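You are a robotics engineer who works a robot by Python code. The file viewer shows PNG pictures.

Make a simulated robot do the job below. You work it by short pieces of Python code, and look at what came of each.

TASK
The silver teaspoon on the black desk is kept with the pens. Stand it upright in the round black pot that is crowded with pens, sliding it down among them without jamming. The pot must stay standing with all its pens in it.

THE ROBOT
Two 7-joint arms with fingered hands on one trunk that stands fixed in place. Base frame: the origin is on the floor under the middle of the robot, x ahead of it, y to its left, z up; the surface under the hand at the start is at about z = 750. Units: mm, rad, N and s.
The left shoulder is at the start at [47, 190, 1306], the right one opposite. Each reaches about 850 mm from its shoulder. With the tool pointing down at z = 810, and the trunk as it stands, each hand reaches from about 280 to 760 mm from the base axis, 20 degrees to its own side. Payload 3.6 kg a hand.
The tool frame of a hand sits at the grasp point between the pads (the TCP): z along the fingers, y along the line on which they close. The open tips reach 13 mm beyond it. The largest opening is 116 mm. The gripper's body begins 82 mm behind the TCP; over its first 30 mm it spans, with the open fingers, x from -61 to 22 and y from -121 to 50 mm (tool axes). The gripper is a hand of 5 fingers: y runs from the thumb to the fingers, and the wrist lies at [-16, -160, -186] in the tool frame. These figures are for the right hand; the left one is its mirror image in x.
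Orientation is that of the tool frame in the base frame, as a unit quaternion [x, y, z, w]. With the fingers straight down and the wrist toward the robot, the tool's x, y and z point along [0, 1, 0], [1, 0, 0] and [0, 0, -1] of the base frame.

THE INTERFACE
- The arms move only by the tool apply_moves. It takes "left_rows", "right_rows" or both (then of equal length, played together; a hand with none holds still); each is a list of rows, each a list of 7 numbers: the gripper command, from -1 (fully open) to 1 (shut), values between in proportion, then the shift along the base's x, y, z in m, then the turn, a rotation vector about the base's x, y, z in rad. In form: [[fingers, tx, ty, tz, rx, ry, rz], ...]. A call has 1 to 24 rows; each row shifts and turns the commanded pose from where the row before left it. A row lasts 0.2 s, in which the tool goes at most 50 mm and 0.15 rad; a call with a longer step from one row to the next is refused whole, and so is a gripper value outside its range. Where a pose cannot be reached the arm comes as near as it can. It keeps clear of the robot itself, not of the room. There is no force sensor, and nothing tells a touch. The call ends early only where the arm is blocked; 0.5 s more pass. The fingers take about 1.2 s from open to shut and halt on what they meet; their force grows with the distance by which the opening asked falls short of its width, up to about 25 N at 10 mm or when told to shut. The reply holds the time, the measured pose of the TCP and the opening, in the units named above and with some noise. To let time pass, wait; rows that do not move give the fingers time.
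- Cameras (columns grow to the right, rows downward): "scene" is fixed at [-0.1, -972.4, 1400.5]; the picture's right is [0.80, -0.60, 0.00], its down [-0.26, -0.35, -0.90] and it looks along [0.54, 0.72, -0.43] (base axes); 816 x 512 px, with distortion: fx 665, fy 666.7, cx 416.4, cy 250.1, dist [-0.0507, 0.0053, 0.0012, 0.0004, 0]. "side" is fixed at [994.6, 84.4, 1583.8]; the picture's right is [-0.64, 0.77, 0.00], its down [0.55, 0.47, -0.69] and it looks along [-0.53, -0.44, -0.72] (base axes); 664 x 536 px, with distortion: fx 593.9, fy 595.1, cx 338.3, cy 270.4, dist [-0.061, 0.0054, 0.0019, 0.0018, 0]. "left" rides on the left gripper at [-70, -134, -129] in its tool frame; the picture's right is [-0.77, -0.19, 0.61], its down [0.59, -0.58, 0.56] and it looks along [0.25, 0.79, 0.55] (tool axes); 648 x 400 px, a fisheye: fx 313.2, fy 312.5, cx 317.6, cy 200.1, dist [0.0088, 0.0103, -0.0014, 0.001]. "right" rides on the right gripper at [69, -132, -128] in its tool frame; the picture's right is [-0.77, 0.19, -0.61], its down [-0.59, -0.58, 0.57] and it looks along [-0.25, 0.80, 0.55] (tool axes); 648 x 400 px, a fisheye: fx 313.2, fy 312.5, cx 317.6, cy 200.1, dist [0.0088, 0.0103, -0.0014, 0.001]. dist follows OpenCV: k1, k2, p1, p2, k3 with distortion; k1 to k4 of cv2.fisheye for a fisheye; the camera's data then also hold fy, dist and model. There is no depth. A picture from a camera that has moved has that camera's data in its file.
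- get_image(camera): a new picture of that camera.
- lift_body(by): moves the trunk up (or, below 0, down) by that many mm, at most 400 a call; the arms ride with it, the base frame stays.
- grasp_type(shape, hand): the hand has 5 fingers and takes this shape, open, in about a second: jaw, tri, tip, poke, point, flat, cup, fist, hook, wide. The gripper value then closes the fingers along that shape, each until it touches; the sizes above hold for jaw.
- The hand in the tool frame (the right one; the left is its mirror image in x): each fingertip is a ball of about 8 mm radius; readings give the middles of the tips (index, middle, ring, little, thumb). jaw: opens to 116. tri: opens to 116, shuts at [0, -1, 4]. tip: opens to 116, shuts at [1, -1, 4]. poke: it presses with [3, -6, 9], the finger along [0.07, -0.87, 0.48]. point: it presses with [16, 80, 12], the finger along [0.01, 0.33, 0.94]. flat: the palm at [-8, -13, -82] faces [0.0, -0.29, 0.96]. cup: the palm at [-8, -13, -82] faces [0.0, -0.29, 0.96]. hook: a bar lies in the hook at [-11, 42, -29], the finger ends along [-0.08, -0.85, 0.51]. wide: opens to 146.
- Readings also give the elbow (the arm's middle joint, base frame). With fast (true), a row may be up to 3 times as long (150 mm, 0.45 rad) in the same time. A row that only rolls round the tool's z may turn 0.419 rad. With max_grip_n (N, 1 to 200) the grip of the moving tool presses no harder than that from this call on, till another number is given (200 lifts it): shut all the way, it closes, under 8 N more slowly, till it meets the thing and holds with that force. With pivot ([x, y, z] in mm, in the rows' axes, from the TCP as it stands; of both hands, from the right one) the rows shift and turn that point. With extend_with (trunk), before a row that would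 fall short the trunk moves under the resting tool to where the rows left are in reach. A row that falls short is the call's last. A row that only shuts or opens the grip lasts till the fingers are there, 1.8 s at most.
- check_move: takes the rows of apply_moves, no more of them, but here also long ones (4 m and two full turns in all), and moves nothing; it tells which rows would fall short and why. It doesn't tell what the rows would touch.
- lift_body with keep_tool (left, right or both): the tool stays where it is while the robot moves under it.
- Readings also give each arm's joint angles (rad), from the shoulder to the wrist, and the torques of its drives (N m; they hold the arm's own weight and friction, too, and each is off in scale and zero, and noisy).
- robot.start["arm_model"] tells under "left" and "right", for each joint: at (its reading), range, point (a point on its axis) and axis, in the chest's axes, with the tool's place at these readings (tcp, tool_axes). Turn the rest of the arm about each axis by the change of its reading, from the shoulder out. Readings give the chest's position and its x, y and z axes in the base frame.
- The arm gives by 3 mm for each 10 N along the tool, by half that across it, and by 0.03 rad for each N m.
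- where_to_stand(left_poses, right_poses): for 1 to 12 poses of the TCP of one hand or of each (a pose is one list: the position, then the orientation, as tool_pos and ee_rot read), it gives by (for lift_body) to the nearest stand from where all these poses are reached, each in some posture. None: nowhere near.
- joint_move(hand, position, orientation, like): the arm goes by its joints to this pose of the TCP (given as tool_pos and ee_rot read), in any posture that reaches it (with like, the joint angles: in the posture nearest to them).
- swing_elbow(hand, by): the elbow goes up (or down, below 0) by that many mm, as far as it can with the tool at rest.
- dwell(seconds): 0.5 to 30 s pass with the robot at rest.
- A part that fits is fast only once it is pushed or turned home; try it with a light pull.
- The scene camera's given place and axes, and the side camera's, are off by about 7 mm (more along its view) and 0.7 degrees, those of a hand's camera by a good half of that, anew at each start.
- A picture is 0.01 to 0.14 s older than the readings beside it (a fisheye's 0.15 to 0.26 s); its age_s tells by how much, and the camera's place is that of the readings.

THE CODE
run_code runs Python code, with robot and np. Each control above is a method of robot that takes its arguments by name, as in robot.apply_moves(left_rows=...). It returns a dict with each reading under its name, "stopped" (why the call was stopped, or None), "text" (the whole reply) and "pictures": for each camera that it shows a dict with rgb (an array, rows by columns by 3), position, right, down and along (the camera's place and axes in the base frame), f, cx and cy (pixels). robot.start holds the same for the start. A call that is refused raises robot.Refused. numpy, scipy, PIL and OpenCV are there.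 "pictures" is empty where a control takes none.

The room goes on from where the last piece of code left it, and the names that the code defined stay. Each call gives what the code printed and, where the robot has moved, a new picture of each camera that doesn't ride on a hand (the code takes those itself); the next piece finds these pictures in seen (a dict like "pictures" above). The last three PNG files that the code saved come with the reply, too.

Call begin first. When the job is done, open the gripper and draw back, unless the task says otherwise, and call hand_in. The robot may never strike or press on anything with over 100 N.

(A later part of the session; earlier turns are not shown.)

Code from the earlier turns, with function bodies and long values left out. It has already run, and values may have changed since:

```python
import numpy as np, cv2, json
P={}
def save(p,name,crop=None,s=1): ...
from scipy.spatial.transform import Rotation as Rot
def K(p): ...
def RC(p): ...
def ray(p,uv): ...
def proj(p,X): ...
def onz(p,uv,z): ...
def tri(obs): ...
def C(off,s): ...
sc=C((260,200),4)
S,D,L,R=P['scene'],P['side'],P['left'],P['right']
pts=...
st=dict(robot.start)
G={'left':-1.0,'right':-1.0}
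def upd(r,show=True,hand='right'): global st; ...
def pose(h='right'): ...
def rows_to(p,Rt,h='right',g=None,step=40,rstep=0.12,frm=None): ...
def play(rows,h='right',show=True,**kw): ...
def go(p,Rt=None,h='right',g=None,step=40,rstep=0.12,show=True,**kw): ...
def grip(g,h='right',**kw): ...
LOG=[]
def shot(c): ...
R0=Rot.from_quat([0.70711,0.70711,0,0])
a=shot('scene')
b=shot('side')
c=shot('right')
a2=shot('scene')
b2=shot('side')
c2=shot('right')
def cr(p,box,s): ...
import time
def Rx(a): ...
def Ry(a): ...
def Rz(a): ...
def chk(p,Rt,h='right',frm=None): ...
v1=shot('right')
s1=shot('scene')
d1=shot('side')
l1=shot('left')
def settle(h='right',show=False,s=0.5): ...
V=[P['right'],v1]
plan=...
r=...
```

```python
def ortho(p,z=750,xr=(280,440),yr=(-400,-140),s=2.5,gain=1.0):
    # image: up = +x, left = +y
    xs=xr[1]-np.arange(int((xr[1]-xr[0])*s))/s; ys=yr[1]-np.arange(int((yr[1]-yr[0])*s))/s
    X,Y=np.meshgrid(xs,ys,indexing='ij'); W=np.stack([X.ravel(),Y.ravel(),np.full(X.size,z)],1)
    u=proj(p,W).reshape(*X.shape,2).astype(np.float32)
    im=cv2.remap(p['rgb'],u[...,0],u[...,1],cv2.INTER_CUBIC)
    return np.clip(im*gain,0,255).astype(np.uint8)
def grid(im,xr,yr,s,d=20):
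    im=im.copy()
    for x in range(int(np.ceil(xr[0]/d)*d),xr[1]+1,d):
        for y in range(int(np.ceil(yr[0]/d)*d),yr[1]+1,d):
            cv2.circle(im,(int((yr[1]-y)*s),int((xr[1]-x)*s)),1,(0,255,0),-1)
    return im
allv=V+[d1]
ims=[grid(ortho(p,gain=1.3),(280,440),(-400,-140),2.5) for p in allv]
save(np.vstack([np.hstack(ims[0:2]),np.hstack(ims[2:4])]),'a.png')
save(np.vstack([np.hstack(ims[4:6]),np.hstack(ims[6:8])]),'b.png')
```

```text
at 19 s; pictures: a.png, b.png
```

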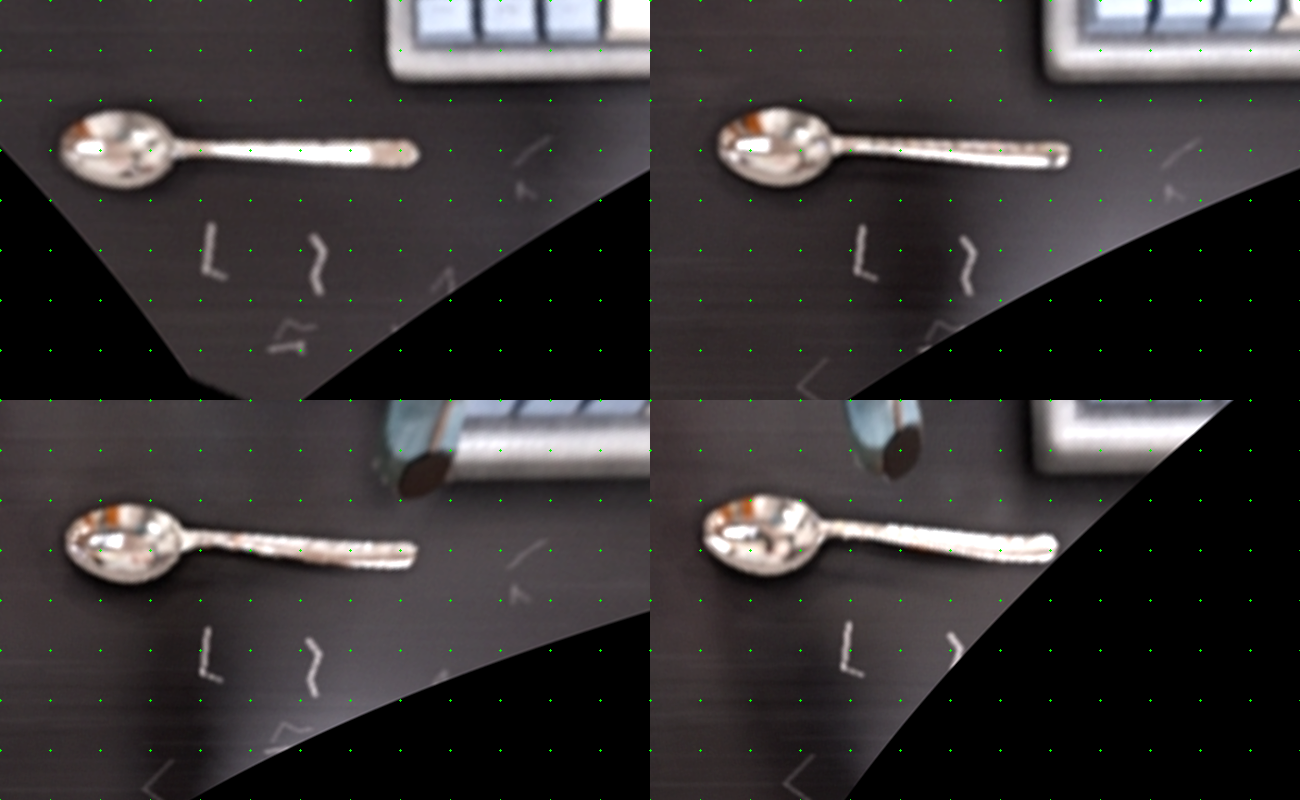

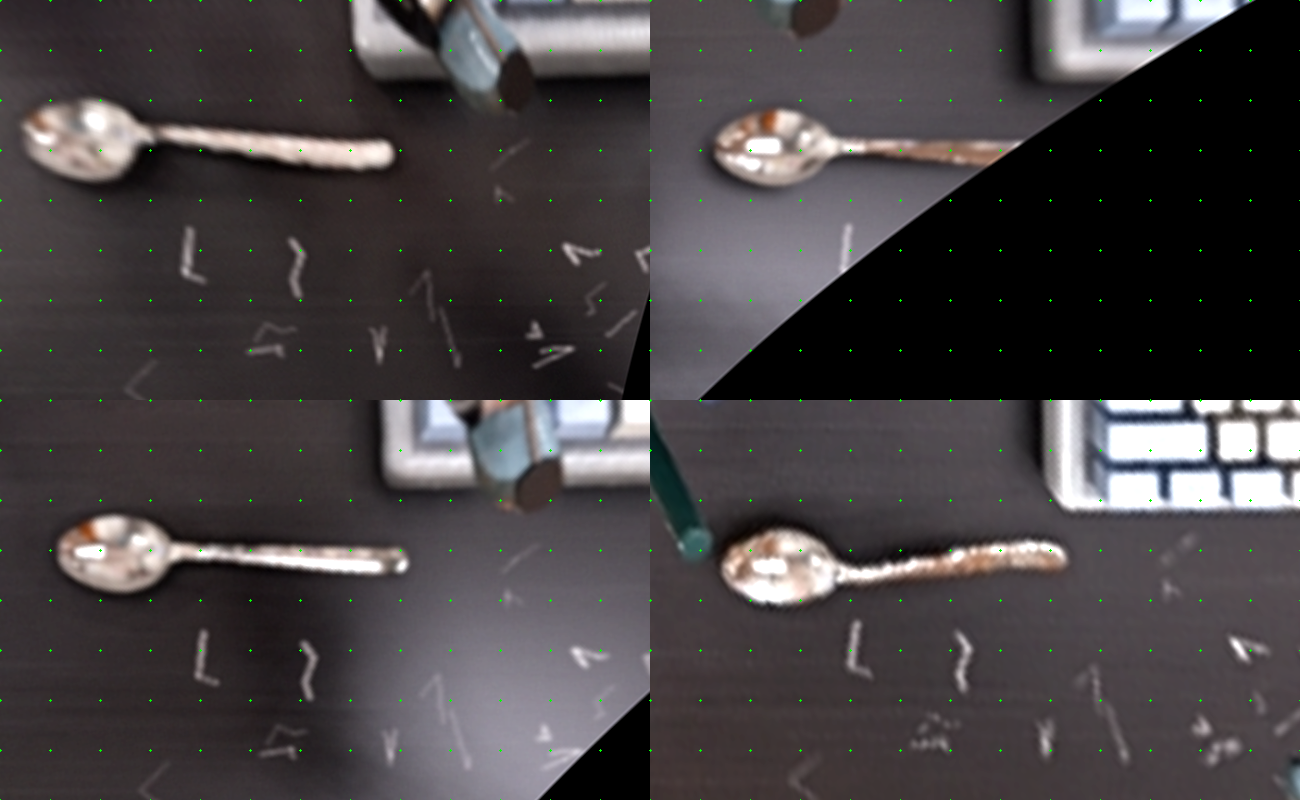

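```python
from scipy.optimize import least_squares
views=V+[d1,s1,l1]
cams=['right']*7+['side','scene','left']
def o2uv(p,u,v,z=750): return proj(p,[440-v/2.5,-140-u/2.5,z])[0]
man={
'Lc':{0:(206,270),1:(207,272),2:(204,274),3:(194,268),4:(186,274),6:(199,277),7:(201,268)},
'Lt':{0:(211,225),1:(212,227),2:(208,229),3:(199,223),4:(190,229),5:(199,226),6:(204,232),7:(207,222)},
'st':{0:(314,236),1:(313,238),2:(309,240),3:(300,234),4:(292,240),6:(304,242),7:(309,233)},
'sb':{0:(320,293),1:(319,294),2:(315,295),4:(298,296),6:(310,298),7:(314,289)},
'end':{0:(419,154),1:(420,154),2:(416,154),3:(408,147),4:(394,154),6:(408,163),7:(417,160)},
'tip':{0:(61,149),1:(68,146),2:(66,142),3:(54,133),4:(22,128),5:(65,150),6:(58,151),7:(72,167)},
'neck':{0:(178,149),1:(185,145),2:(188,139),3:(175,128),4:(148,132),5:(187,147),6:(175,151),7:(190,174)},
'v':{4:(566,245),6:(573,251),7:(582,239)},
}
tracks={k:{i:o2uv(views[i],*uv) for i,uv in d.items()} for k,d in man.items()}
tracks['Lc'][8]=sc(103,848);tracks['Lt'][8]=sc(149,833);tracks['st'][8]=sc(189,896);tracks['sb'][8]=sc(138,923)
tracks['end'][8]=sc(327,913);tracks['neck'][8]=sc(205,765)
for k in ['purple','blue','greenNear','greenFar','pink','black','black2']:
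    tracks[k]={}
    for p,uv in pts[k]:
        i={id(S):8,id(D):7,id(L):9,id(R):0}[id(p)];tracks[k][i]=np.array(uv)
for k,uv in {'purple':(362,56),'blue':(393,149),'greenNear':(353,132),'greenFar':(290,68),'pink':(259,173),'black':(247,114)}.items(): tracks[k][1]=np.array(C((0,0),2)(*uv))
# SIFT
sift=cv2.SIFT_create(contrastThreshold=0.015)
def handmask(p,cam):
    m=np.full(p['rgb'].shape[:2],255,np.uint8)
    poly=np.array([[280,335],[300,250],[315,195],[390,120],[440,120],[590,195],[648,165],[648,400],[520,400],[460,290],[400,300],[310,340]])
    if cam=='right': cv2.fillPoly(m,[poly],0)
    if cam=='left': cv2.fillPoly(m,[np.array([[0,170],[60,190],[230,120],[340,180],[380,390],[0,400]])],0)
    return m
feats=[]
for p,c in zip(views,cams):
    g=cv2.cvtColor(p['rgb'],cv2.COLOR_RGB2GRAY);g=(255*(g/255.)**0.7).astype(np.uint8)
    kp,de=sift.detectAndCompute(g,handmask(p,c));feats.append((np.array([k.pt for k in kp]),de))
def rays(p,uv):
    pt=np.array(uv,float).reshape(1,-1,2)
    n=(cv2.fisheye.undistortPoints(pt,K(p),np.array(p['dist'],float)) if p['model']=='fisheye' else cv2.undistortPoints(pt,K(p),np.array(p['dist'],float))).reshape(-1,2)
    d=np.c_[n,np.ones(len(n))]@RC(p);return d/np.linalg.norm(d,axis=1)[:,None]
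def matchpair(i,j,views=None,feats=None,tol=0.025):
    a,b=views[i],views[j];m=cv2.BFMatcher().knnMatch(feats[i][1],feats[j][1],k=2);out=[]
    ra,rb=rays(a,feats[i][0]),rays(b,feats[j][0]);t=b['position']-a['position'];t=t/np.linalg.norm(t)
    for x,y in m:
        if x.distance<0.72*y.distance:
            n=np.cross(t,ra[x.queryIdx]);n/=np.linalg.norm(n)
            if abs(n@rb[x.trainIdx])<tol: out.append((x.queryIdx,x.trainIdx))
    return out
import itertools
def build_tracks(views,feats):
    par={}
    def f(x):
        while par.setdefault(x,x)!=x: x=par[x]
        return x
    for i,j in itertools.combinations(range(len(views)),2):
        if np.linalg.norm(views[i]['position']-views[j]['position'])<5: continue
        for a,b in matchpair(i,j,views,feats): par[f((i,a))]=f((j,b))
    gs={}
    for x in list(par): gs.setdefault(f(x),[]).append(x)
    T={}
    for n,g in enumerate(gs.values()):
        if len(set(i for i,_ in g))!=len(g): continue
        t={i:feats[i][0][a] for i,a in g}
        X,res=tri([(views[i],uv) for i,uv in t.items()])
        ds=[(X-views[i]['position'])@views[i]['along'] for i in t]
        if min(ds)>100 and max(r/d for r,d in zip(res,ds))<0.025 and X[2]>-50 and max(ds)<3000: T['s%d'%n]=t
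    return T
T=build_tracks(views,feats)
print(len(T),np.bincount([len(t) for t in T.values()]),np.bincount([i for t in T.values() for i in t]))
```

```text
395 [  0   0 296  70  14  11   4] [134 223 153 103  60  53 162  14  28   7]
at 19 s; pictures: none, as the robot has not moved
```

```python
from scipy.sparse import lil_matrix
CAMS=['right','left','side','scene']
def corr(p,x):
    # x: 3 rot (rad), 3 trans (mm) in camera axes
    q=dict(p);Rc=RC(p).T
    U,_,Vt=np.linalg.svd(Rc);Rc=U@Vt
    q['position']=np.array(p['position'],float)+Rc@x[3:6]
    Rn=Rc@Rot.from_rotvec(x[:3]).as_matrix()
    q['right'],q['down'],q['along']=Rn.T;return q
def run_ba(views,cams,tracks,T,planar=('Lc','Lt','st','sb','v'),extra=None,sigv=(0.0015,0.4)):
    allT={**tracks,**T};keys=list(allT);nv=len(views)
    X0=np.array([tri([(views[i],uv) for i,uv in allT[k].items()])[0] for k in keys])
    obs=[(np.array([n for n,k in enumerate(keys) if i in allT[k]],int),np.array([allT[k][i] for k in keys if i in allT[k]]).reshape(-1,2),np.array([1.5 if k in tracks else 1. for k in keys if i in allT[k]])) for i in range(nv)]
    pl=[keys.index(k) for k in planar]
    n0=24+6*nv+1
    def getv(x): return [corr(corr(views[i],x[6*CAMS.index(cams[i]):][:6]),x[24+6*i:][:6]) for i in range(nv)]
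    pri=np.r_[[0.005]*3,[3]*3,[0.005]*3,[3]*3,[0.009]*3,[5,5,8],[0.009]*3,[5,5,8]]
    pv=np.concatenate([np.r_[[sigv[0]]*3,[sigv[1]]*3]*(1 if c in('left','right') else 0.01) for c in cams])
    def fun(x):
        vs=getv(x);X=x[n0:].reshape(-1,3);out=[]
        for v,(ix,uv,w) in zip(vs,obs):
            if len(ix)==0: continue
            e=(proj(v,X[ix])-uv)/0.5*w[:,None];n=np.linalg.norm(e,axis=1)[:,None]+1e-9
            out.append((e/n*np.sqrt(4*np.log1p(n*n/4))).ravel())
        out+=[x[:24]/pri,x[24:24+6*nv]/pv,(X[pl,2]-x[n0-1])/0.2]
        return np.concatenate(out)
    x0=np.r_[np.zeros(n0-1),750,X0.ravel()]
    m=len(fun(x0));Sp=lil_matrix((m,len(x0)),dtype=int);r=0
    for i,(ix,uv,w) in enumerate(obs):
        c=6*CAMS.index(cams[i])
        for n in ix:
            Sp[r:r+2,c:c+6]=1;Sp[r:r+2,24+6*i:30+6*i]=1;Sp[r:r+2,n0+3*n:n0+3*n+3]=1;r+=2
    for k in range(n0-1): Sp[r,k]=1;r+=1
    for n in pl: Sp[r,n0-1]=1;Sp[r,n0+3*n+2]=1;r+=1
    from scipy.optimize._numdiff import approx_derivative,group_columns
    import scipy.sparse as sp, scipy.sparse.linalg as spl
    Sp=Sp.tocsr();gr=group_columns(Sp);x=x0;lam=1e-3;f=fun(x)
    for it in range(40):
        J=approx_derivative(fun,x,method='2-point',abs_step=1e-5,f0=f,sparsity=(Sp,gr));H=(J.T@J).tocsc();g=J.T@f
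        for _ in range(8):
            dx=spl.spsolve(H+lam*sp.diags(H.diagonal()+1e-9),-g);fn=fun(x+dx)
            if fn@fn<f@f: break
            lam*=5
        else: break
        dd=f@f-fn@fn;x=x+dx;f=fn;lam=max(lam/5,1e-9)
        if dd<0.02: break
    cov=np.linalg.inv((H+1e-9*sp.eye(H.shape[0])).toarray());sdv=np.sqrt(np.diag(cov))
    print('it',it,'cost',f@f,'m',m,'desk z',x[n0-1],sdv[n0-1])
    for n,c in enumerate(CAMS): print(c,np.degrees(x[6*n:6*n+3]),x[6*n+3:6*n+6],'+-',np.degrees(sdv[6*n:6*n+3]),sdv[6*n+3:6*n+6])
    X=x[n0:].reshape(-1,3);vs=getv(x)
    for n,k in enumerate(keys):
        if k in tracks: print(k,X[n].round(1),sdv[n0+3*n:n0+3*n+3].round(1),[round(float(np.linalg.norm(proj(vs[i],X[n])[0]-uv)),1) for i,uv in allT[k].items()])
    return x,vs,dict(zip(keys,X))
t0=time.time()
xb,vs,XP=run_ba(views,cams,tracks,T);print(time.time()-t0)
for i in range(len(views)): print(i,np.degrees(xb[24+6*i:27+6*i]),xb[27+6*i:30+6*i])
```

```text
it 39 cost 1574.6271853567248 m 2145 desk z 751.2384074562763 1.2064783684882427
right [0.12  0.105 0.157] [ -2.682   2.408 -10.441] +- [0.106 0.091 0.086] [0.808 1.001 0.929]
left [-0.011  0.07   0.047] [-0.868 -2.618  2.109] +- [0.191 0.23  0.194] [1.56  1.469 1.57 ]
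side [ 0.305  0.321 -0.453] [ 0.786  1.187 -0.319] +- [0.137 0.122 0.194] [2.406 2.644 3.011]
scene [-0.229  0.269  0.327] [-3.623 -2.928  9.51 ] +- [0.13  0.128 0.125] [2.365 2.505 2.004]
Lc [ 322.7 -218.6  751.3] [0.7 0.8 1.2] [0.4, 0.2, 0.4, 0.1, 0.1, 0.2, 0.2, 0.2]
Lt [ 340.9 -220.5  751.3] [0.7 0.7 1.2] [0.3, 0.2, 0.1, 0.2, 0.4, 0.1, 0.1, 0.2, 0.2]
st [ 336.4 -261.3  751.2] [0.7 0.7 1.2] [0.2, 0.2, 0.1, 0.0, 0.2, 0.3, 0.3, 0.6]
sb [ 313.8 -263.7  751.2] [0.7 0.7 1.2] [0.2, 0.1, 0.3, 0.3, 0.1, 0.1, 0.3]
end [ 369.  -303.4  754.2] [0.7 0.7 1.2] [0.3, 0.4, 0.5, 0.2, 0.6, 1.1, 0.2, 0.2]
tip [ 370.2 -163.9  761.3] [0.8 0.8 1.3] [0.2, 0.1, 0.1, 0.1, 2.6, 1.1, 0.3, 0.2]
neck [ 369.7 -210.4  763.9] [0.7 0.7 1.3] [0.2, 0.6, 0.3, 0.4, 2.8, 0.4, 0.1, 0.6, 1.4]
v [ 333.6 -371.6  751.2] [0.8 0.7 1.2] [0.2, 1.2, 0.4]
purple [584.1 -52.1 932.4] [1.  0.9 1.2] [0.2, 0.1, 0.5, 0.2, 0.4]
blue [ 546.5 -112.   916.1] [0.9 0.9 1.2] [0.6, 0.3, 0.1, 0.2, 0.3]
greenNear [ 508.4 -103.   932.7] [0.9 0.8 1.2] [0.8, 0.1, 0.3, 0.4, 0.5]
greenFar [553.5 -26.6 915. ] [1.  1.  1.3] [0.1, 0.1, 0.1, 0.6, 0.5]
pink [502.5 -65.5 883.5] [0.9 0.9 1.3] [0.4, 0.2, 0.1, 0.3, 0.6]
black [517.1 -34.7 898.7] [1.  1.  1.3] [0.2, 0.1, 0.2, 1.2]
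black2 [572.9 -88.  882.9] [1.  1.  1.5] [0.2, 0.2]
10.300033569335938
0 [ 0.022 -0.069 -0.044] [-0.456  0.519  0.28 ]
1 [ 0.159 -0.027  0.024] [ 0.443 -0.545 -1.29 ]
2 [0.    0.112 0.021] [ 0.269 -0.358  0.69 ]
3 [-0.074 -0.021 -0.031] [-0.494  0.076 -0.01 ]
4 [-0.09  -0.046  0.068] [-0.073  0.289  0.   ]
5 [-0.066  0.053  0.002] [-0.208  0.174 -0.157]
6 [ 0.059  0.009 -0.026] [ 0.471 -0.114  0.301]
7 [ 0.  0. -0.] [ 0.  0. -0.]
8 [-0.  0.  0.] [-0. -0.  0.]
9 [-0.001  0.006  0.004] [-0.016 -0.047  0.037]
at 19 s; pictures: none, as the robot has not moved
```

```python
CAL={c:xb[6*n:6*n+6].copy() for n,c in enumerate(CAMS)}
def cal(p): return corr(p,CAL[p['cam']])
def tips_base(s,h='right'):
    return np.array(s[h+'_tool_pos'])+Rot.from_quat(s[h+'_ee_rot']).apply(np.array(s[h+'_fingertips']))
def overlay(p,box,s,balls=[],lines=[],gain=1.0):
    im=np.clip(cr(p,box,s)*gain,0,255).astype(np.uint8).copy()
    def tp(u): return (u-np.array(box[:2])+.5)*s-.5
    for q,X,r,col in balls:
        X=np.array(X,float);d=X-q['position'];d/=np.linalg.norm(d);e1=np.cross(d,[0.1,0.2,1]);e1/=np.linalg.norm(e1);e2=np.cross(d,e1)
        a=np.linspace(0,2*np.pi,32);u=tp(proj(q,X+r*(np.outer(np.cos(a),e1)+np.outer(np.sin(a),e2))))
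        cv2.polylines(im,[u.round().astype(np.int32)],True,col,1,cv2.LINE_AA)
    for q,X,col in lines:
        cv2.polylines(im,[tp(proj(q,X)).round().astype(np.int32)],False,col,1,cv2.LINE_AA)
    return im
def tipov(p,box,s,h='right',gain=1.0,raw=True):
    tb=tips_base(p['st'],h)
    return overlay(p,box,s,[(cal(p),t,8,(0,255,0)) for t in tb[[0,1,4]]]+([(p,t,8,(255,0,0)) for t in tb[[0,4]]] if raw else []),gain=gain)
save(np.hstack([tipov(V[3],(270,150,420,350),4,gain=1.5),tipov(V[4],(270,150,420,350),4,gain=1.5)]),'a.png')
save(np.hstack([tipov(s1,(290,240,410,340),5),tipov(d1,(340,170,460,270),5)]),'b.png')
save(np.hstack([tipov(s1,(290,40,410,140),5,'left'),tipov(l1,(230,130,400,400),2,'left')[:500]]),'c.png')
```

```text
at 19 s; pictures: a.png, b.png, c.png
```

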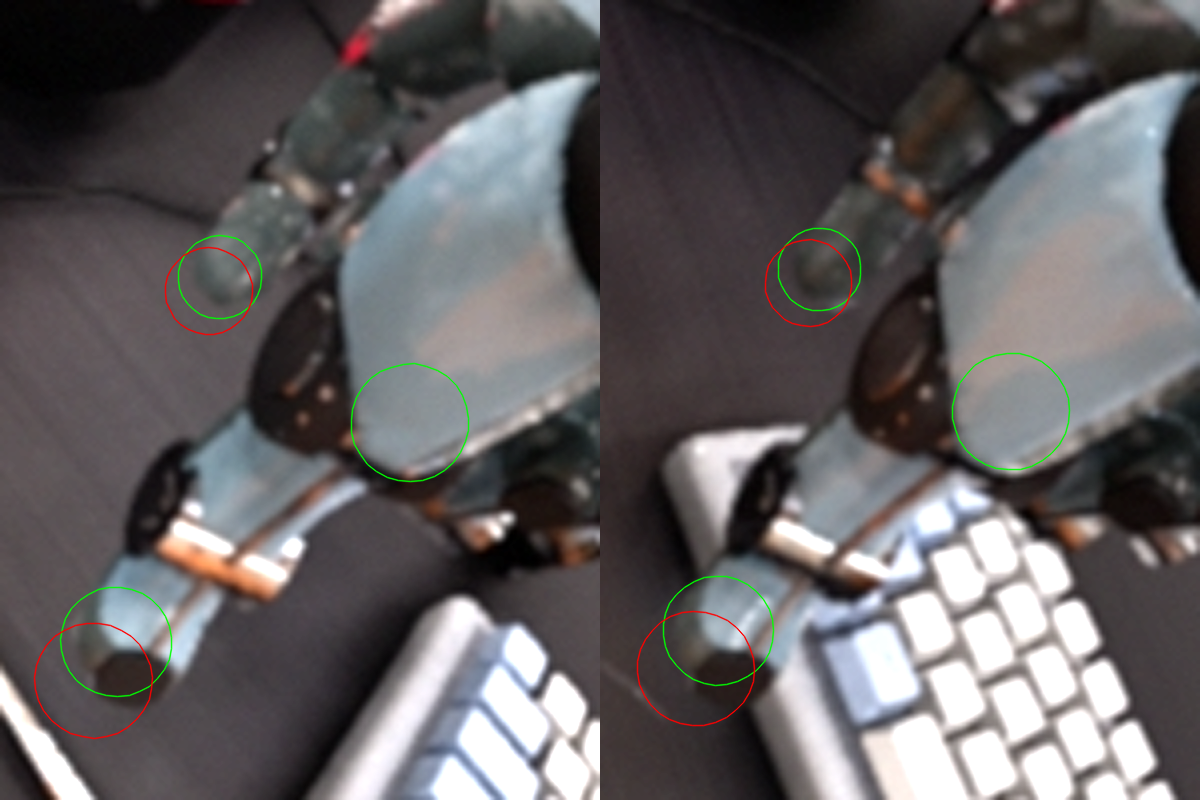

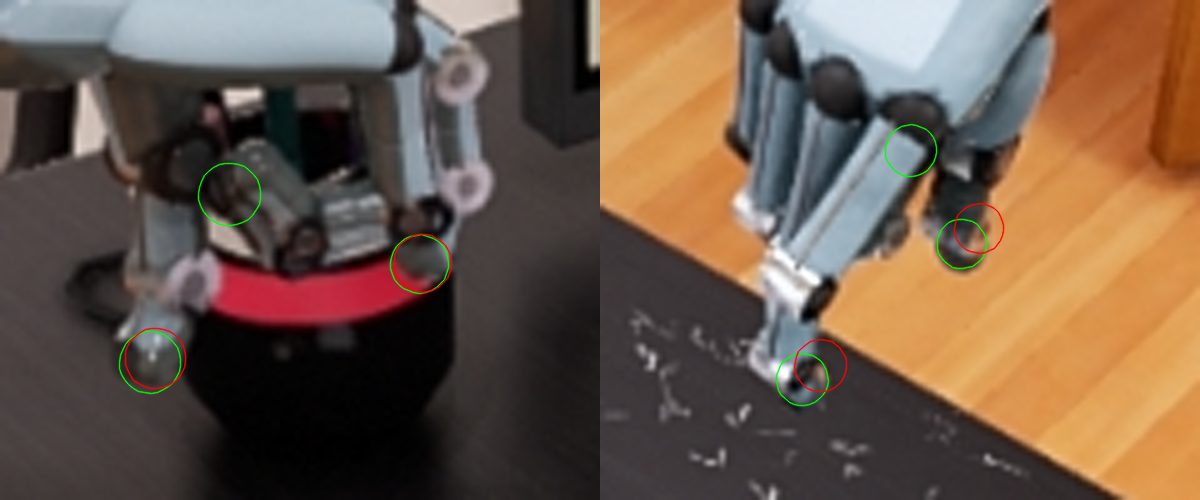

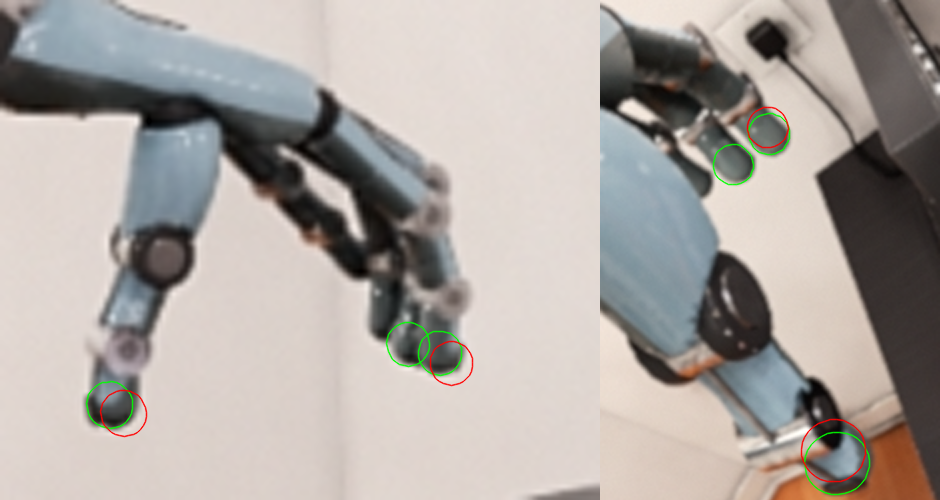

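```python
# landmarks for clearance
def T2(a,b): return tri([(cal(s1),a),(cal(d1),b)])
print('monitor top near corner',T2((394,141),(458,437)))
print('monitor lower corner ray',[onz(cal(s1),(398,268),z).round(0) for z in (800,820,850)])
print('mic',tri([(cal(s1),(182,322)),(cal(V[3]),(25,72))]))
upd(robot.grasp_type(shape='tip',hand='left'),hand='left')
grip(0.94,'left',max_grip_n=10)
for yaw,a in [(0,0),(-25,30),(-70,30),(-100,0),(30,0),(-40,-30),(-40,60)]:
    print(yaw,a,chk([520,-20,1140],Rz(yaw)*Rx(a)*R0,'left')['text'][:160].split('\nleft fingertips')[0])
```

```text
monitor top near corner (array([ 690.6,   -2.3, 1046.7]), [5.2, 5.2])
monitor lower corner ray [array([675., -22., 800.]), array([653., -53., 820.]), array([ 619., -100.,  850.])]
mic (array([269.2,  49.8, 795.3]), [0.5, 0.5])
t 19.9 stopped None | left [617.7, 58.8, 1100.9] [0.706, 0.708, 0.0, 0.0] w 106.6 
  q [0.997, 0.588, -0.682, 1.763, 0.435, -1.532, 0.944] elbow [309.7, 299.4, 1181.6] 
  tips [[0.1, 66.5, 4.1], [9.9, -17.9, -35.1], [25.8, -25.0, -44.9], [36.5, -28.7, -52.5], [0.4, -68.2, 4.1]]
t 25.6 stopped None | left [617.8, 58.8, 1100.8] [0.707, 0.707, 0.0, 0.0] w 12.8 
  q [0.997, 0.588, -0.682, 1.763, 0.435, -1.532, 0.942] elbow [309.7, 299.4, 1181.6] 
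  tips [[-1.1, 10.0, 5.5], [8.1, -19.1, -40.9], [25.7, -26.6, -50.2], [36.7, -28.3, -60.1], [-1.2, -13.2, 4.0]]
0 0 every row is in reach
-25 30 every row is in reach
-70 30 every row is in reach
-100 0 every row is in reach
30 0 every row is in reach
-40 -30 every row is in reach
-40 60 every row is in reach
at 26 s; pictures: scene, side
```

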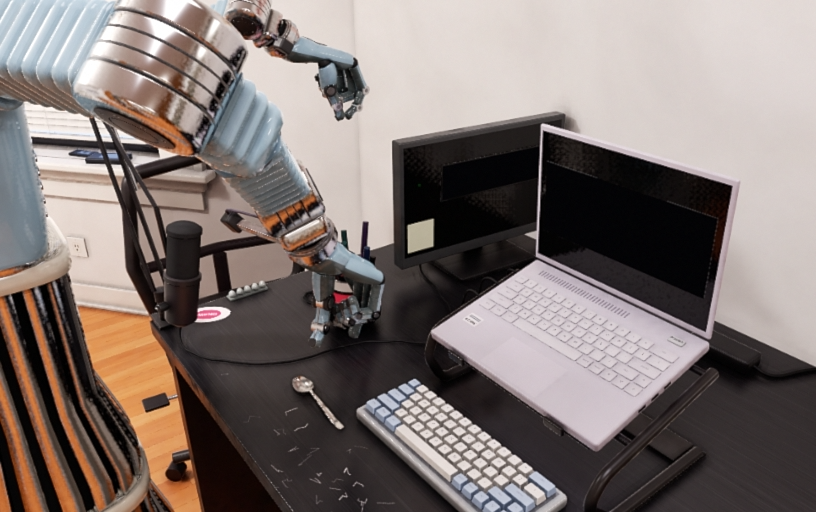

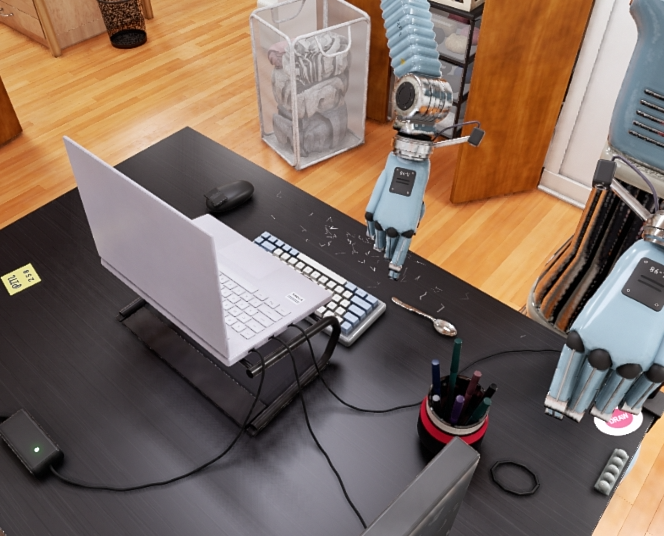

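```python
def ony(p,uv,y):
    o,d=ray(p,uv); return o+d*(y-o[1])/d[1]
print('mic top',ony(cal(s1),(184,228),50))
for y in (50,100,150,200,300): print('boom top',ony(cal(s1),(95,102),y))
go([400,-290,950],R0,show=False)
bg=shot('scene')
HV=[]
go([540,0,1140],R0,'left',show=False);settle('left',True)
HV.append((shot('scene'),shot('side'),shot('left')))
for yaw,a in [(25,0),(-30,0)]:
    go([540,0,1140],Rz(yaw)*Rx(a)*R0,'left',show=False);settle('left',True)
    HV.append((shot('scene'),shot('side'),shot('left')))
save(np.hstack([cr(h[0],(250,30,400,150),3) for h in HV]),'a.png')
save(np.hstack([h[2]['rgb'] for h in HV[1:]]),'b.png')
```

```text
mic top [299.045  50.    963.2  ]
boom top [ 203.39   50.   1184.39]
boom top [ 213.291  100.    1173.79 ]
boom top [ 223.191  150.    1163.189]
boom top [ 233.092  200.    1152.588]
boom top [ 252.892  300.    1131.387]
t 30.4 stopped None | left [539.3, 0.8, 1138.6] [0.707, 0.707, 0.0, 0.0] w 12.2 
  q [1.051, 0.478, -0.716, 2.0, 0.398, -1.848, 1.087] elbow [325.7, 265.0, 1184.1] 
  tips [[-1.1, 10.0, 5.5], [9.8, -18.2, -41.0], [25.7, -26.6, -50.2], [36.7, -28.3, -60.1], [-1.2, -13.2, 4.0]]
t 35.2 stopped None | left [541.1, 0.5, 1141.1] [0.537, 0.844, 0.002, 0.0] w 12.2 
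  q [1.4, 0.489, -1.089, 1.817, 0.63, -2.009, 1.731] elbow [357.1, 233.0, 1282.1] 
  tips [[-1.1, 10.0, 5.5], [9.8, -18.2, -41.0], [25.7, -26.6, -50.2], [36.7, -28.3, -60.1], [-1.2, -13.2, 4.0]]
t 40.7 stopped None | left [540.4, -0.3, 1140.3] [0.866, 0.5, 0.0, -0.002] w 12.2 
  q [1.335, 0.955, -1.108, 2.004, 0.935, -1.077, 0.937] elbow [308.3, 362.9, 1307.6] 
  tips [[-1.1, 10.0, 5.5], [9.8, -18.2, -41.0], [25.7, -26.6, -50.2], [36.7, -28.3, -60.1], [-1.2, -13.2, 4.0]]
at 43 s; pictures: scene, side, a.png, b.png
```

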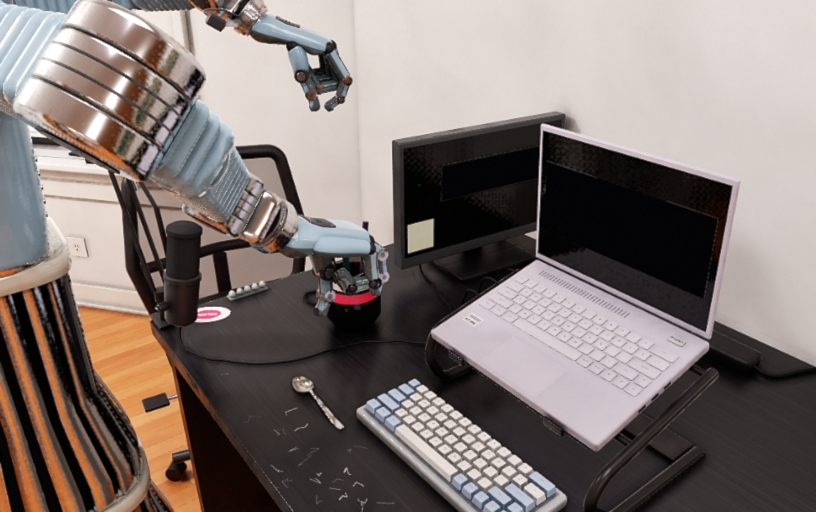

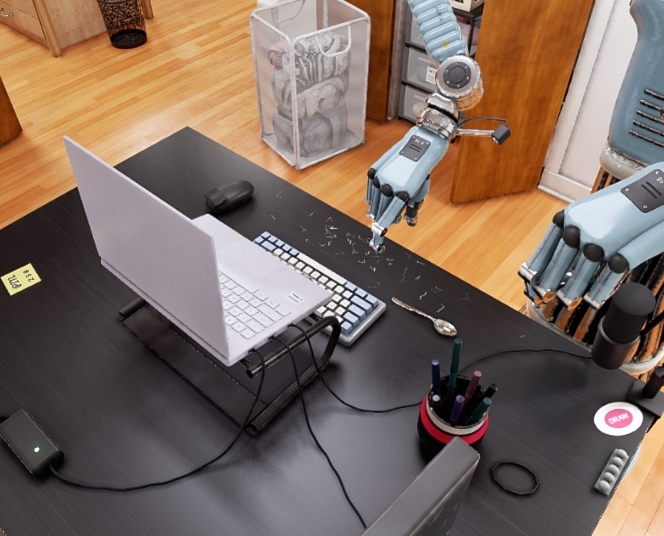

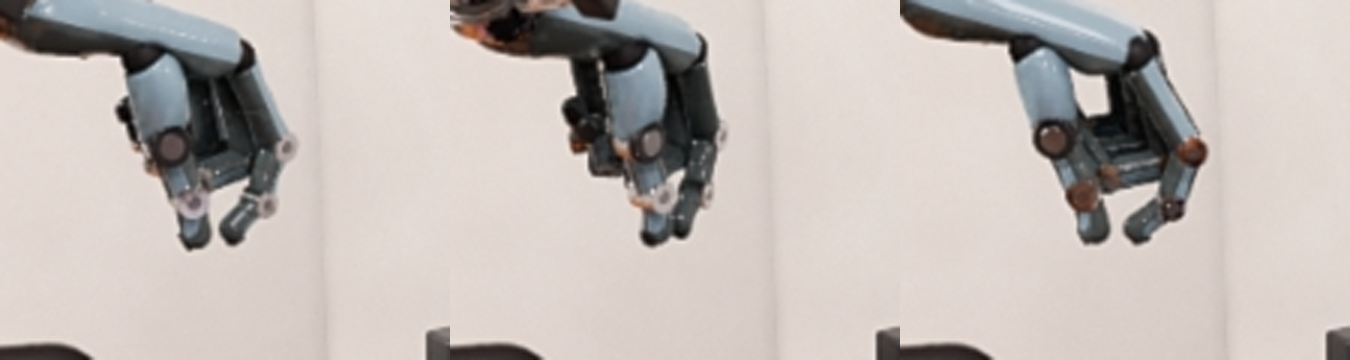

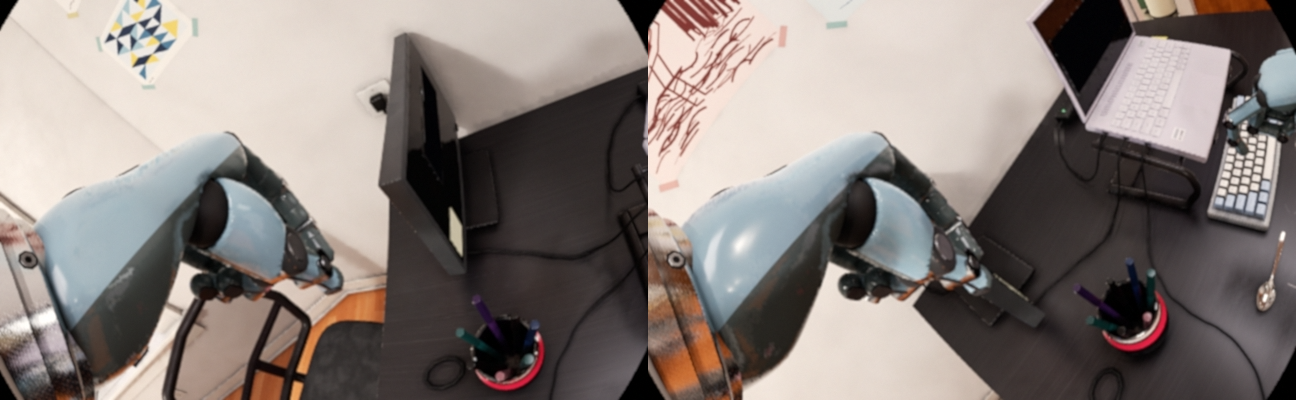

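```python
for yaw,a in [(-60,0),(-90,0),(-120,0),(-90,30),(-50,35)]:
    Rt=Rz(yaw)*Rx(a)*R0
    t=chk([540,0,1140],Rt,'left')['text']
    if 'every row' not in t: print(yaw,a,t[:300]);continue
    go([540,0,1140],Rt,'left',show=False);settle('left',False)
    print(yaw,a,st['left_elbow'],st['left_joint angles'])
    HV.append((shot('scene'),shot('side'),shot('left')))
save(np.vstack([np.hstack([cr(h[0],(250,30,400,150),3) for h in HV[3:6]]),np.hstack([cr(h[0],(250,30,400,150),3) for h in HV[-3:]])]),'a.png')
Rt=Rz(60)*Ry(-25)*R0
t=chk([400,-250,950],Rt)['text'];print(t[:200])
if 'every row' in t:
    go([400,-250,950],Rt,show=False);settle(show=True);vb=shot('right');save(vb,'b.png',s=2)
```

```text
-60 0 [299.9, 377.8, 1307.8] [1.292, 0.991, -1.084, 1.761, 1.573, -0.799, -0.038]
-90 0 [323.8, 331.3, 1279.6] [1.265, 0.794, -0.927, 1.328, 2.03, -1.187, -0.911]
-120 0 [357.5, 226.1, 1301.9] [1.449, 0.48, -0.925, 0.674, 2.101, -1.723, -1.539]
-90 30 [287.8, 389.3, 1274.6] [1.148, 0.997, -0.949, 1.834, 1.602, -0.756, -0.831]
-50 35 [313.3, 344.4, 1255.4] [1.178, 0.817, -1.002, 2.136, 0.56, -1.295, 0.387]
every row is in reach
right fingertips at the last pose, as now bent (base frame): [[419.0, -216.0, 964.0], [389.0, -287.0, 980.0], [398.0, -302.0, 986.0], [405.0, -314.0, 993.0], [380.0, -282.0, 929.
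t 76.9 stopped None | right [398.4, -250.0, 950.1] [0.254, 0.943, 0.209, 0.052] w 69.4 
  q [-0.124, 0.967, -0.087, 1.642, -0.86, 0.949, 1.564] elbow [19.1, -446.9, 1123.1] 
  tips [[-0.1, 42.2, 5.2], [-9.6, -21.3, -41.6], [-25.0, -25.5, -51.9], [-36.0, -29.2, -60.3], [0.3, -42.8, 5.4]]
at 78 s; pictures: scene, side, a.png, b.png
```

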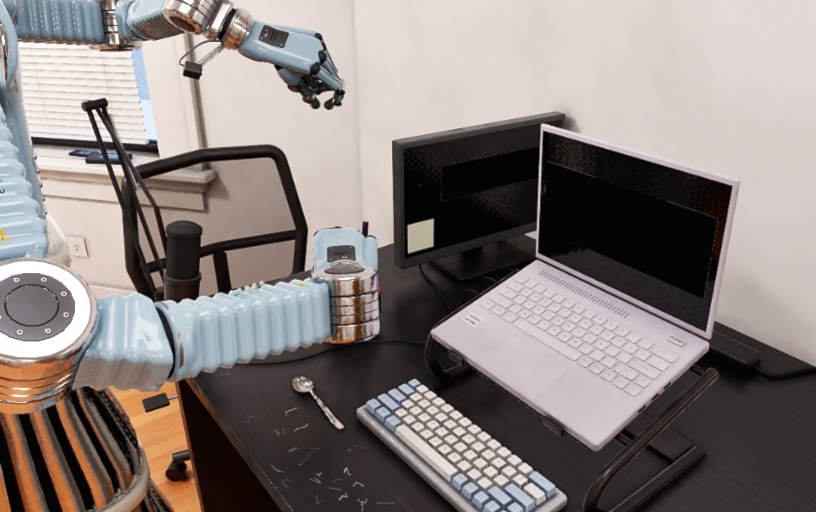

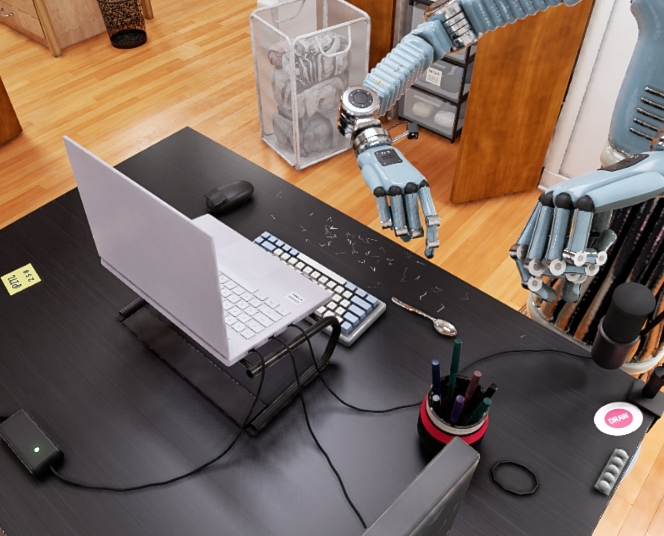

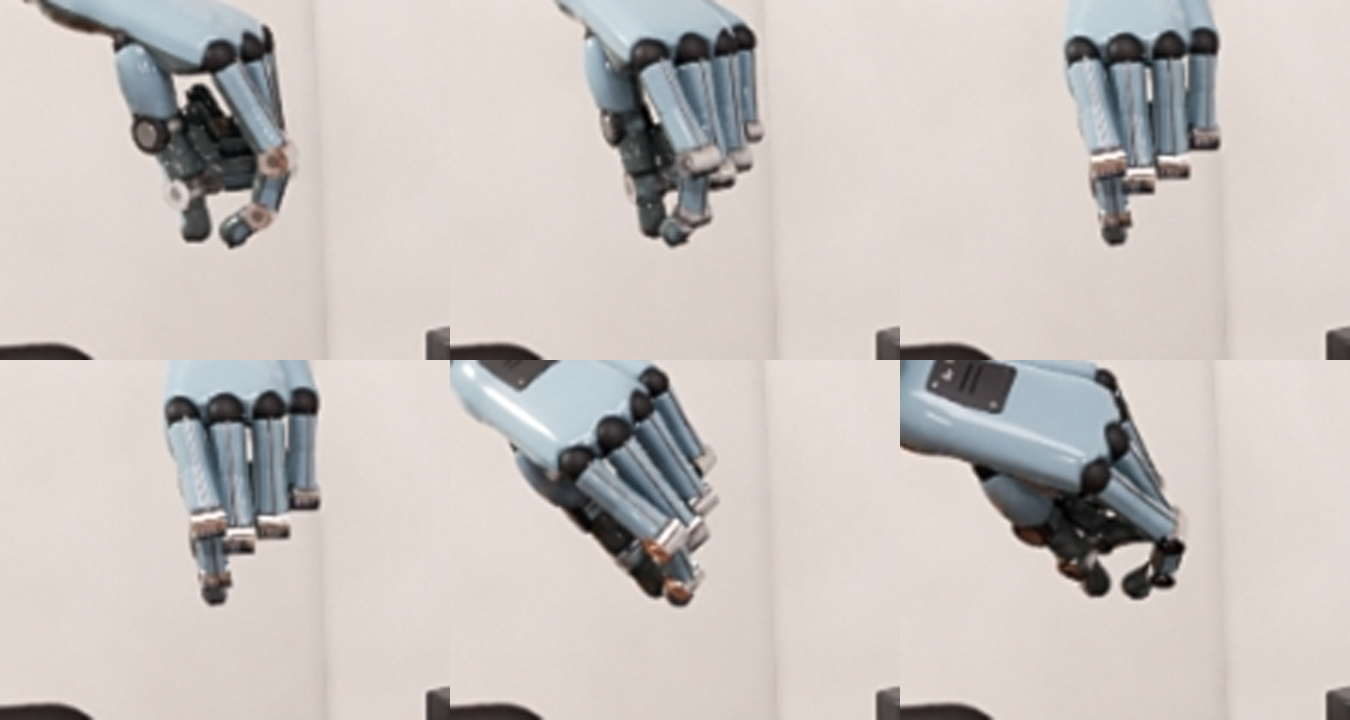

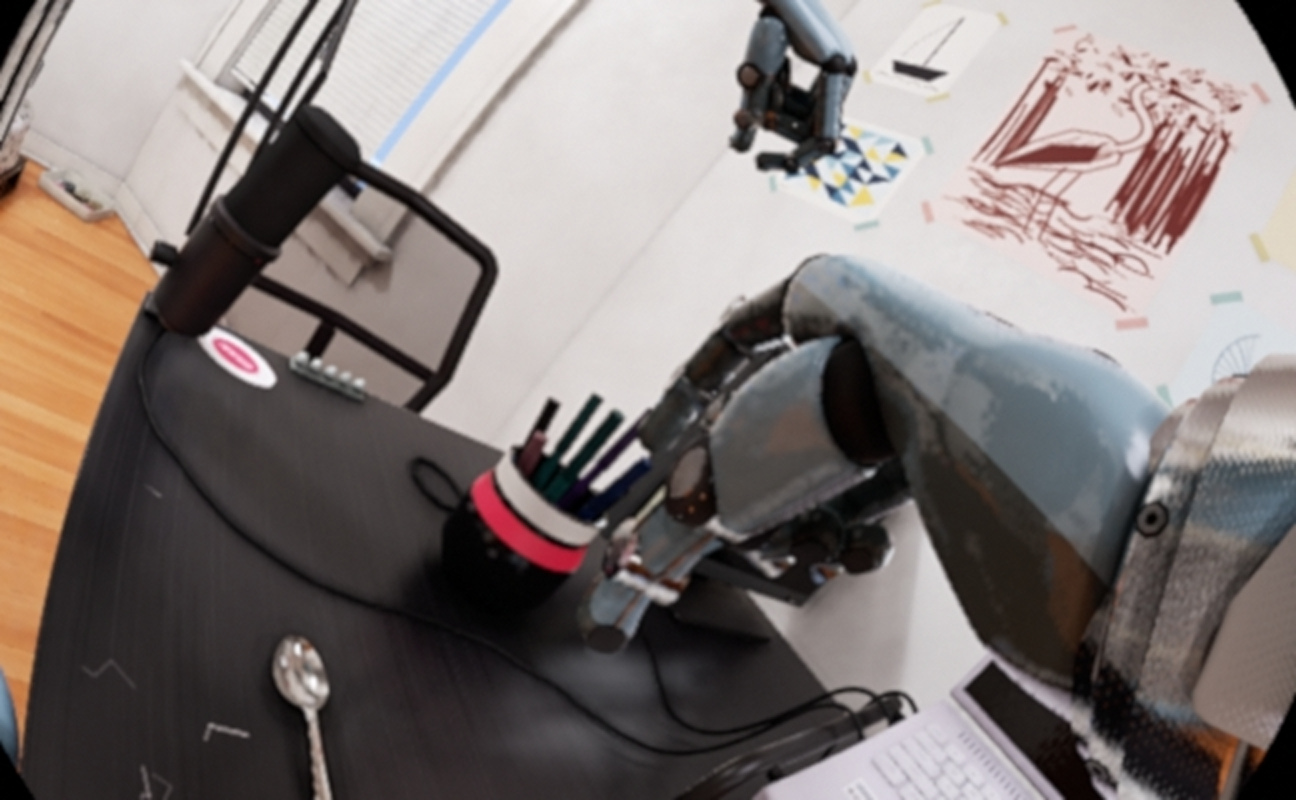

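```python
Rt=Rz(70)*Ry(-45)*R0
t=chk([430,-250,1000],Rt)['text'];print(t[:200])
if 'every row' in t:
    go([430,-250,1000],Rt,show=False);settle(show=True);vb2=shot('right')
    q=cal(vb2)
    im=overlay(vb2,(0,0,648,400),2,[(q,ony(cal(s1),(95,102),y),4,(0,255,0)) for y in (50,100,150,200,250,300,350)])
    save(im,'b.png')
# visual hull in left tool frame
gx,gy,gz=np.meshgrid(np.arange(-40,72,2.),np.arange(-80,76,2.),np.arange(-100,22,2.),indexing='ij')
Vx=np.stack([gx.ravel(),gy.ravel(),gz.ravel()],1);keep=np.ones(len(Vx),bool)
for h in HV:
    p=h[0];im=p['rgb'].astype(float)
    wall=(im[...,0]>175)&(im[...,1]>168)&(im[...,2]>160)&(im[...,0]-im[...,2]>3)&(im[...,0]-im[...,2]<30)
    m=cv2.morphologyEx((~wall).astype(np.uint8),cv2.MORPH_CLOSE,np.ones((4,4),np.uint8) if 0 else np.ones((3,3),np.uint8))
    n,lab=cv2.connectedComponents(1-m);big=np.bincount(lab.ravel());m[(big[lab]<40)]=1
    W=np.array(p['st']['left_tool_pos'])+Rot.from_quat(p['st']['left_ee_rot']).apply(Vx)
    u=proj(cal(p),W).astype(np.float32)
    ui=np.clip(u.round().astype(int),0,[815,511]);keep&=m[ui[:,1],ui[:,0]]>0
HULL=Vx[keep];k3=keep.reshape(gx.shape)
import matplotlib;matplotlib.use('Agg');import matplotlib.pyplot as plt
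fig,ax=plt.subplots(1,3,figsize=(15,5))
low=np.where(k3,gz,-110).max(2)
c=ax[0].imshow(low,extent=(-81,75,71,-41),vmin=-70,vmax=14,cmap='turbo');plt.colorbar(c);ax[0].set_xlabel('y');ax[0].set_ylabel('x')
ax[1].imshow(k3.any(0).T,extent=(-81,75,21,-101));ax[2].imshow(k3.any(1).T,extent=(-41,71,21,-101))
plt.tight_layout();plt.savefig('a.png');plt.close()
```

```text
every row is in reach
right fingertips at the last pose, as now bent (base frame): [[442.0, -219.0, 1027.0], [424.0, -295.0, 1015.0], [435.0, -310.0, 1018.0], [443.0, -322.0, 1023.0], [421.0, -275.0, 
t 82.6 stopped None | right [428.7, -250.1, 999.9] [0.161, 0.909, 0.378, 0.069] w 69.4 
  q [0.124, 0.824, -0.07, 1.237, -0.634, 1.398, 1.365] elbow [86.2, -420.8, 1090.6] 
  tips [[-0.1, 42.2, 5.2], [-9.6, -21.3, -41.6], [-25.0, -25.5, -51.9], [-36.0, -29.2, -60.3], [0.3, -42.8, 5.4]]
Traceback (most recent call last):
  File "code14", line 21, in <module>
    import matplotlib;matplotlib.use('Agg');import matplotlib.pyplot as plt
    ^^^^^^^^^^^^^^^^^
ModuleNotFoundError: No module named 'matplotlib'
at 84 s; pictures: scene, side, b.png
```

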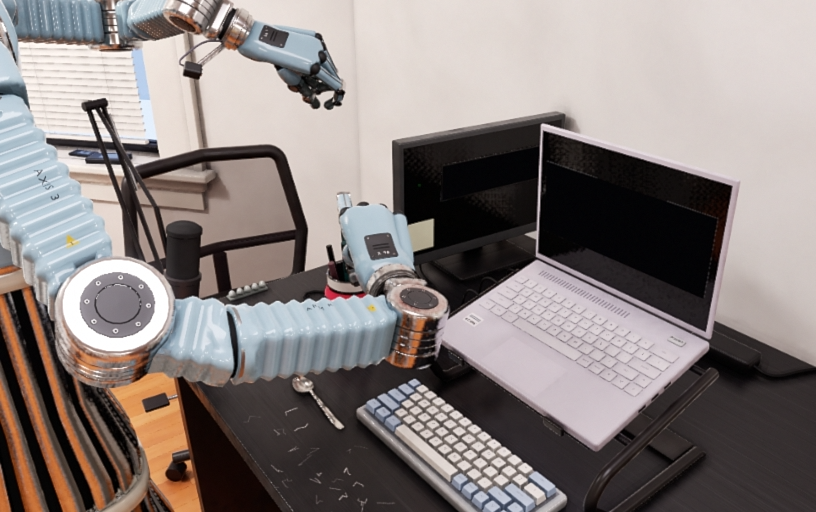

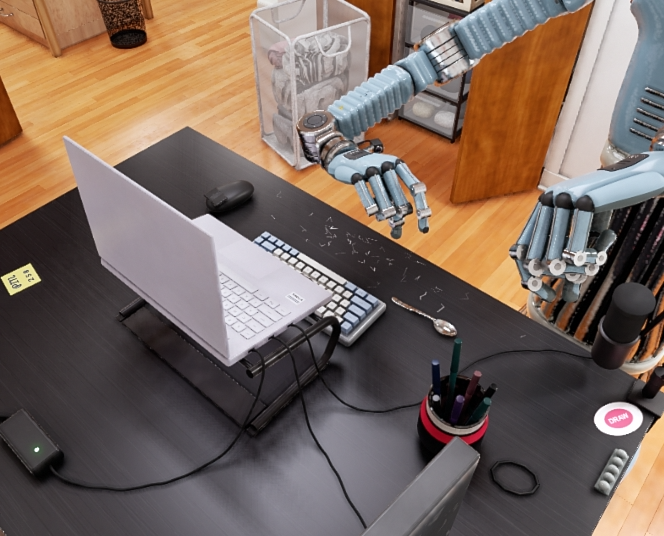

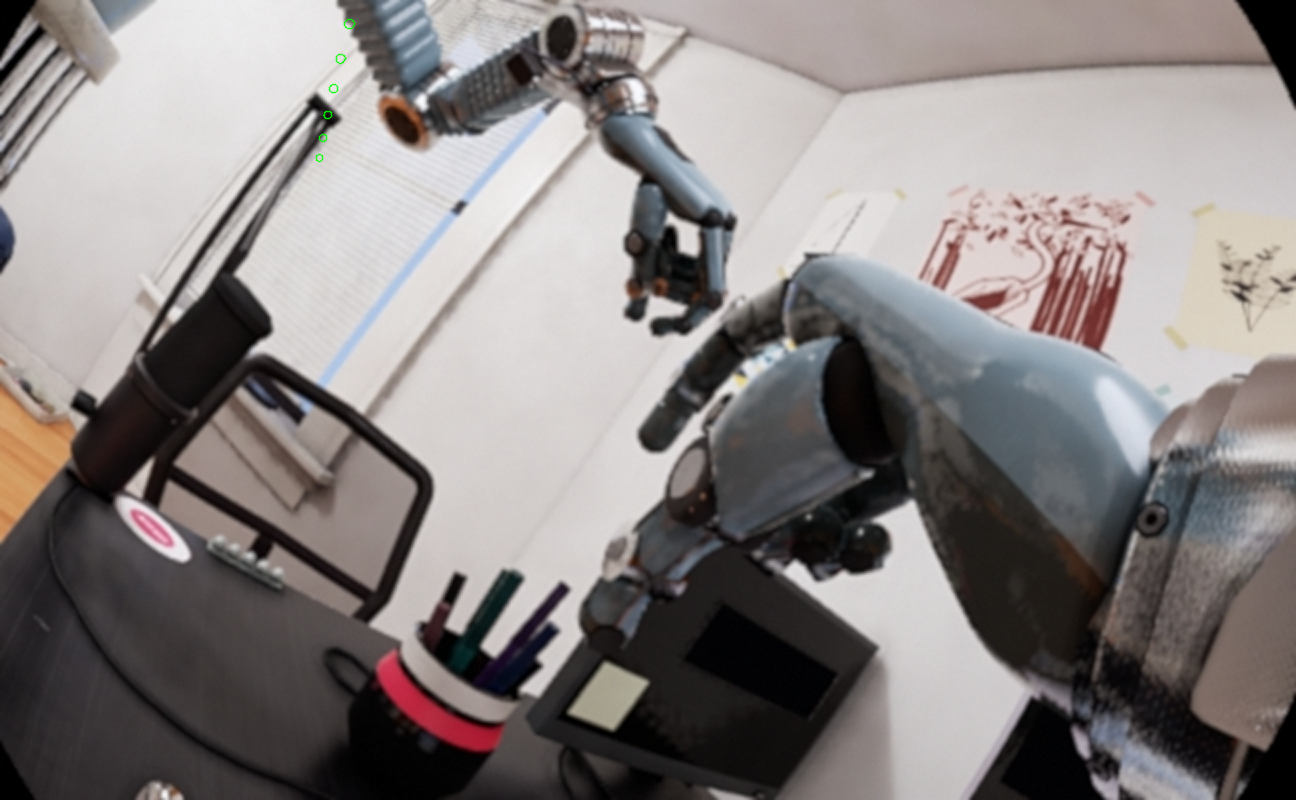

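```python
print('boom',tri([(cal(s1),(95,103)),(cal(vb2),C((0,0),2)(324,110))]),'mic top',tri([(cal(s1),(184,228)),(cal(vb2),C((0,0),2)(245,305)),(cal(HV[-1][1]),(634,298))]))
low=np.where(k3,gz,-110).max(2)
def up(a,s=6): return cv2.resize(a,None,fx=s,fy=s,interpolation=cv2.INTER_NEAREST)
A=up(cv2.applyColorMap(np.clip((low+70)/84*255,0,255).astype(np.uint8),cv2.COLORMAP_TURBO)[...,::-1].copy())
B=up(np.repeat((k3.any(0).T*200).astype(np.uint8)[...,None],3,2));Cc=up(np.repeat((k3.any(1).T*200).astype(np.uint8)[...,None],3,2))
im=np.zeros((370,1300,3),np.uint8);im[:A.shape[0],:A.shape[1]]=A;im[:B.shape[0],480:480+B.shape[1]]=B;im[:Cc.shape[0],960:960+Cc.shape[1]]=Cc
save(im,'a.png')
PEN={k:XP[k].copy() for k in ['purple','blue','greenNear','greenFar','pink','black','black2']}
def circ(c,r,z): a=np.linspace(0,2*np.pi,60);return np.c_[c[0]+r*np.cos(a),c[1]+r*np.sin(a),np.full(60,z)]
def potov(p,s,half=50,c=(540,-68.5),r=38,z=854,gain=1.4):
    q=cal(p);u=proj(q,[c[0],c[1],860])[0].round().astype(int)
    x0=int(np.clip(u[0]-half,0,p['rgb'].shape[1]-2*half));y0=int(np.clip(u[1]-half,0,p['rgb'].shape[0]-2*half))
    return overlay(p,(x0,y0,x0+2*half,y0+2*half),s,[(q,X,4.5,(255,255,0)) for X in PEN.values()],[(q,circ(c,r,z),(0,255,0)),(q,circ(c,25,751),(0,255,255))],gain)
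save(np.vstack([np.hstack([potov(p,4,55) for p in (s1,d1,V[3])]),np.hstack([potov(p,4,55) for p in (l1,HV[2][2],vb)])]),'b.png')
```

```text
boom (array([ 239.4,  240.1, 1141.6]), [1.6, 1.6]) mic top (array([300.4,  56.7, 959.3]), [1.2, 1.2, 0.2])
at 84 s; pictures: a.png, b.png
```

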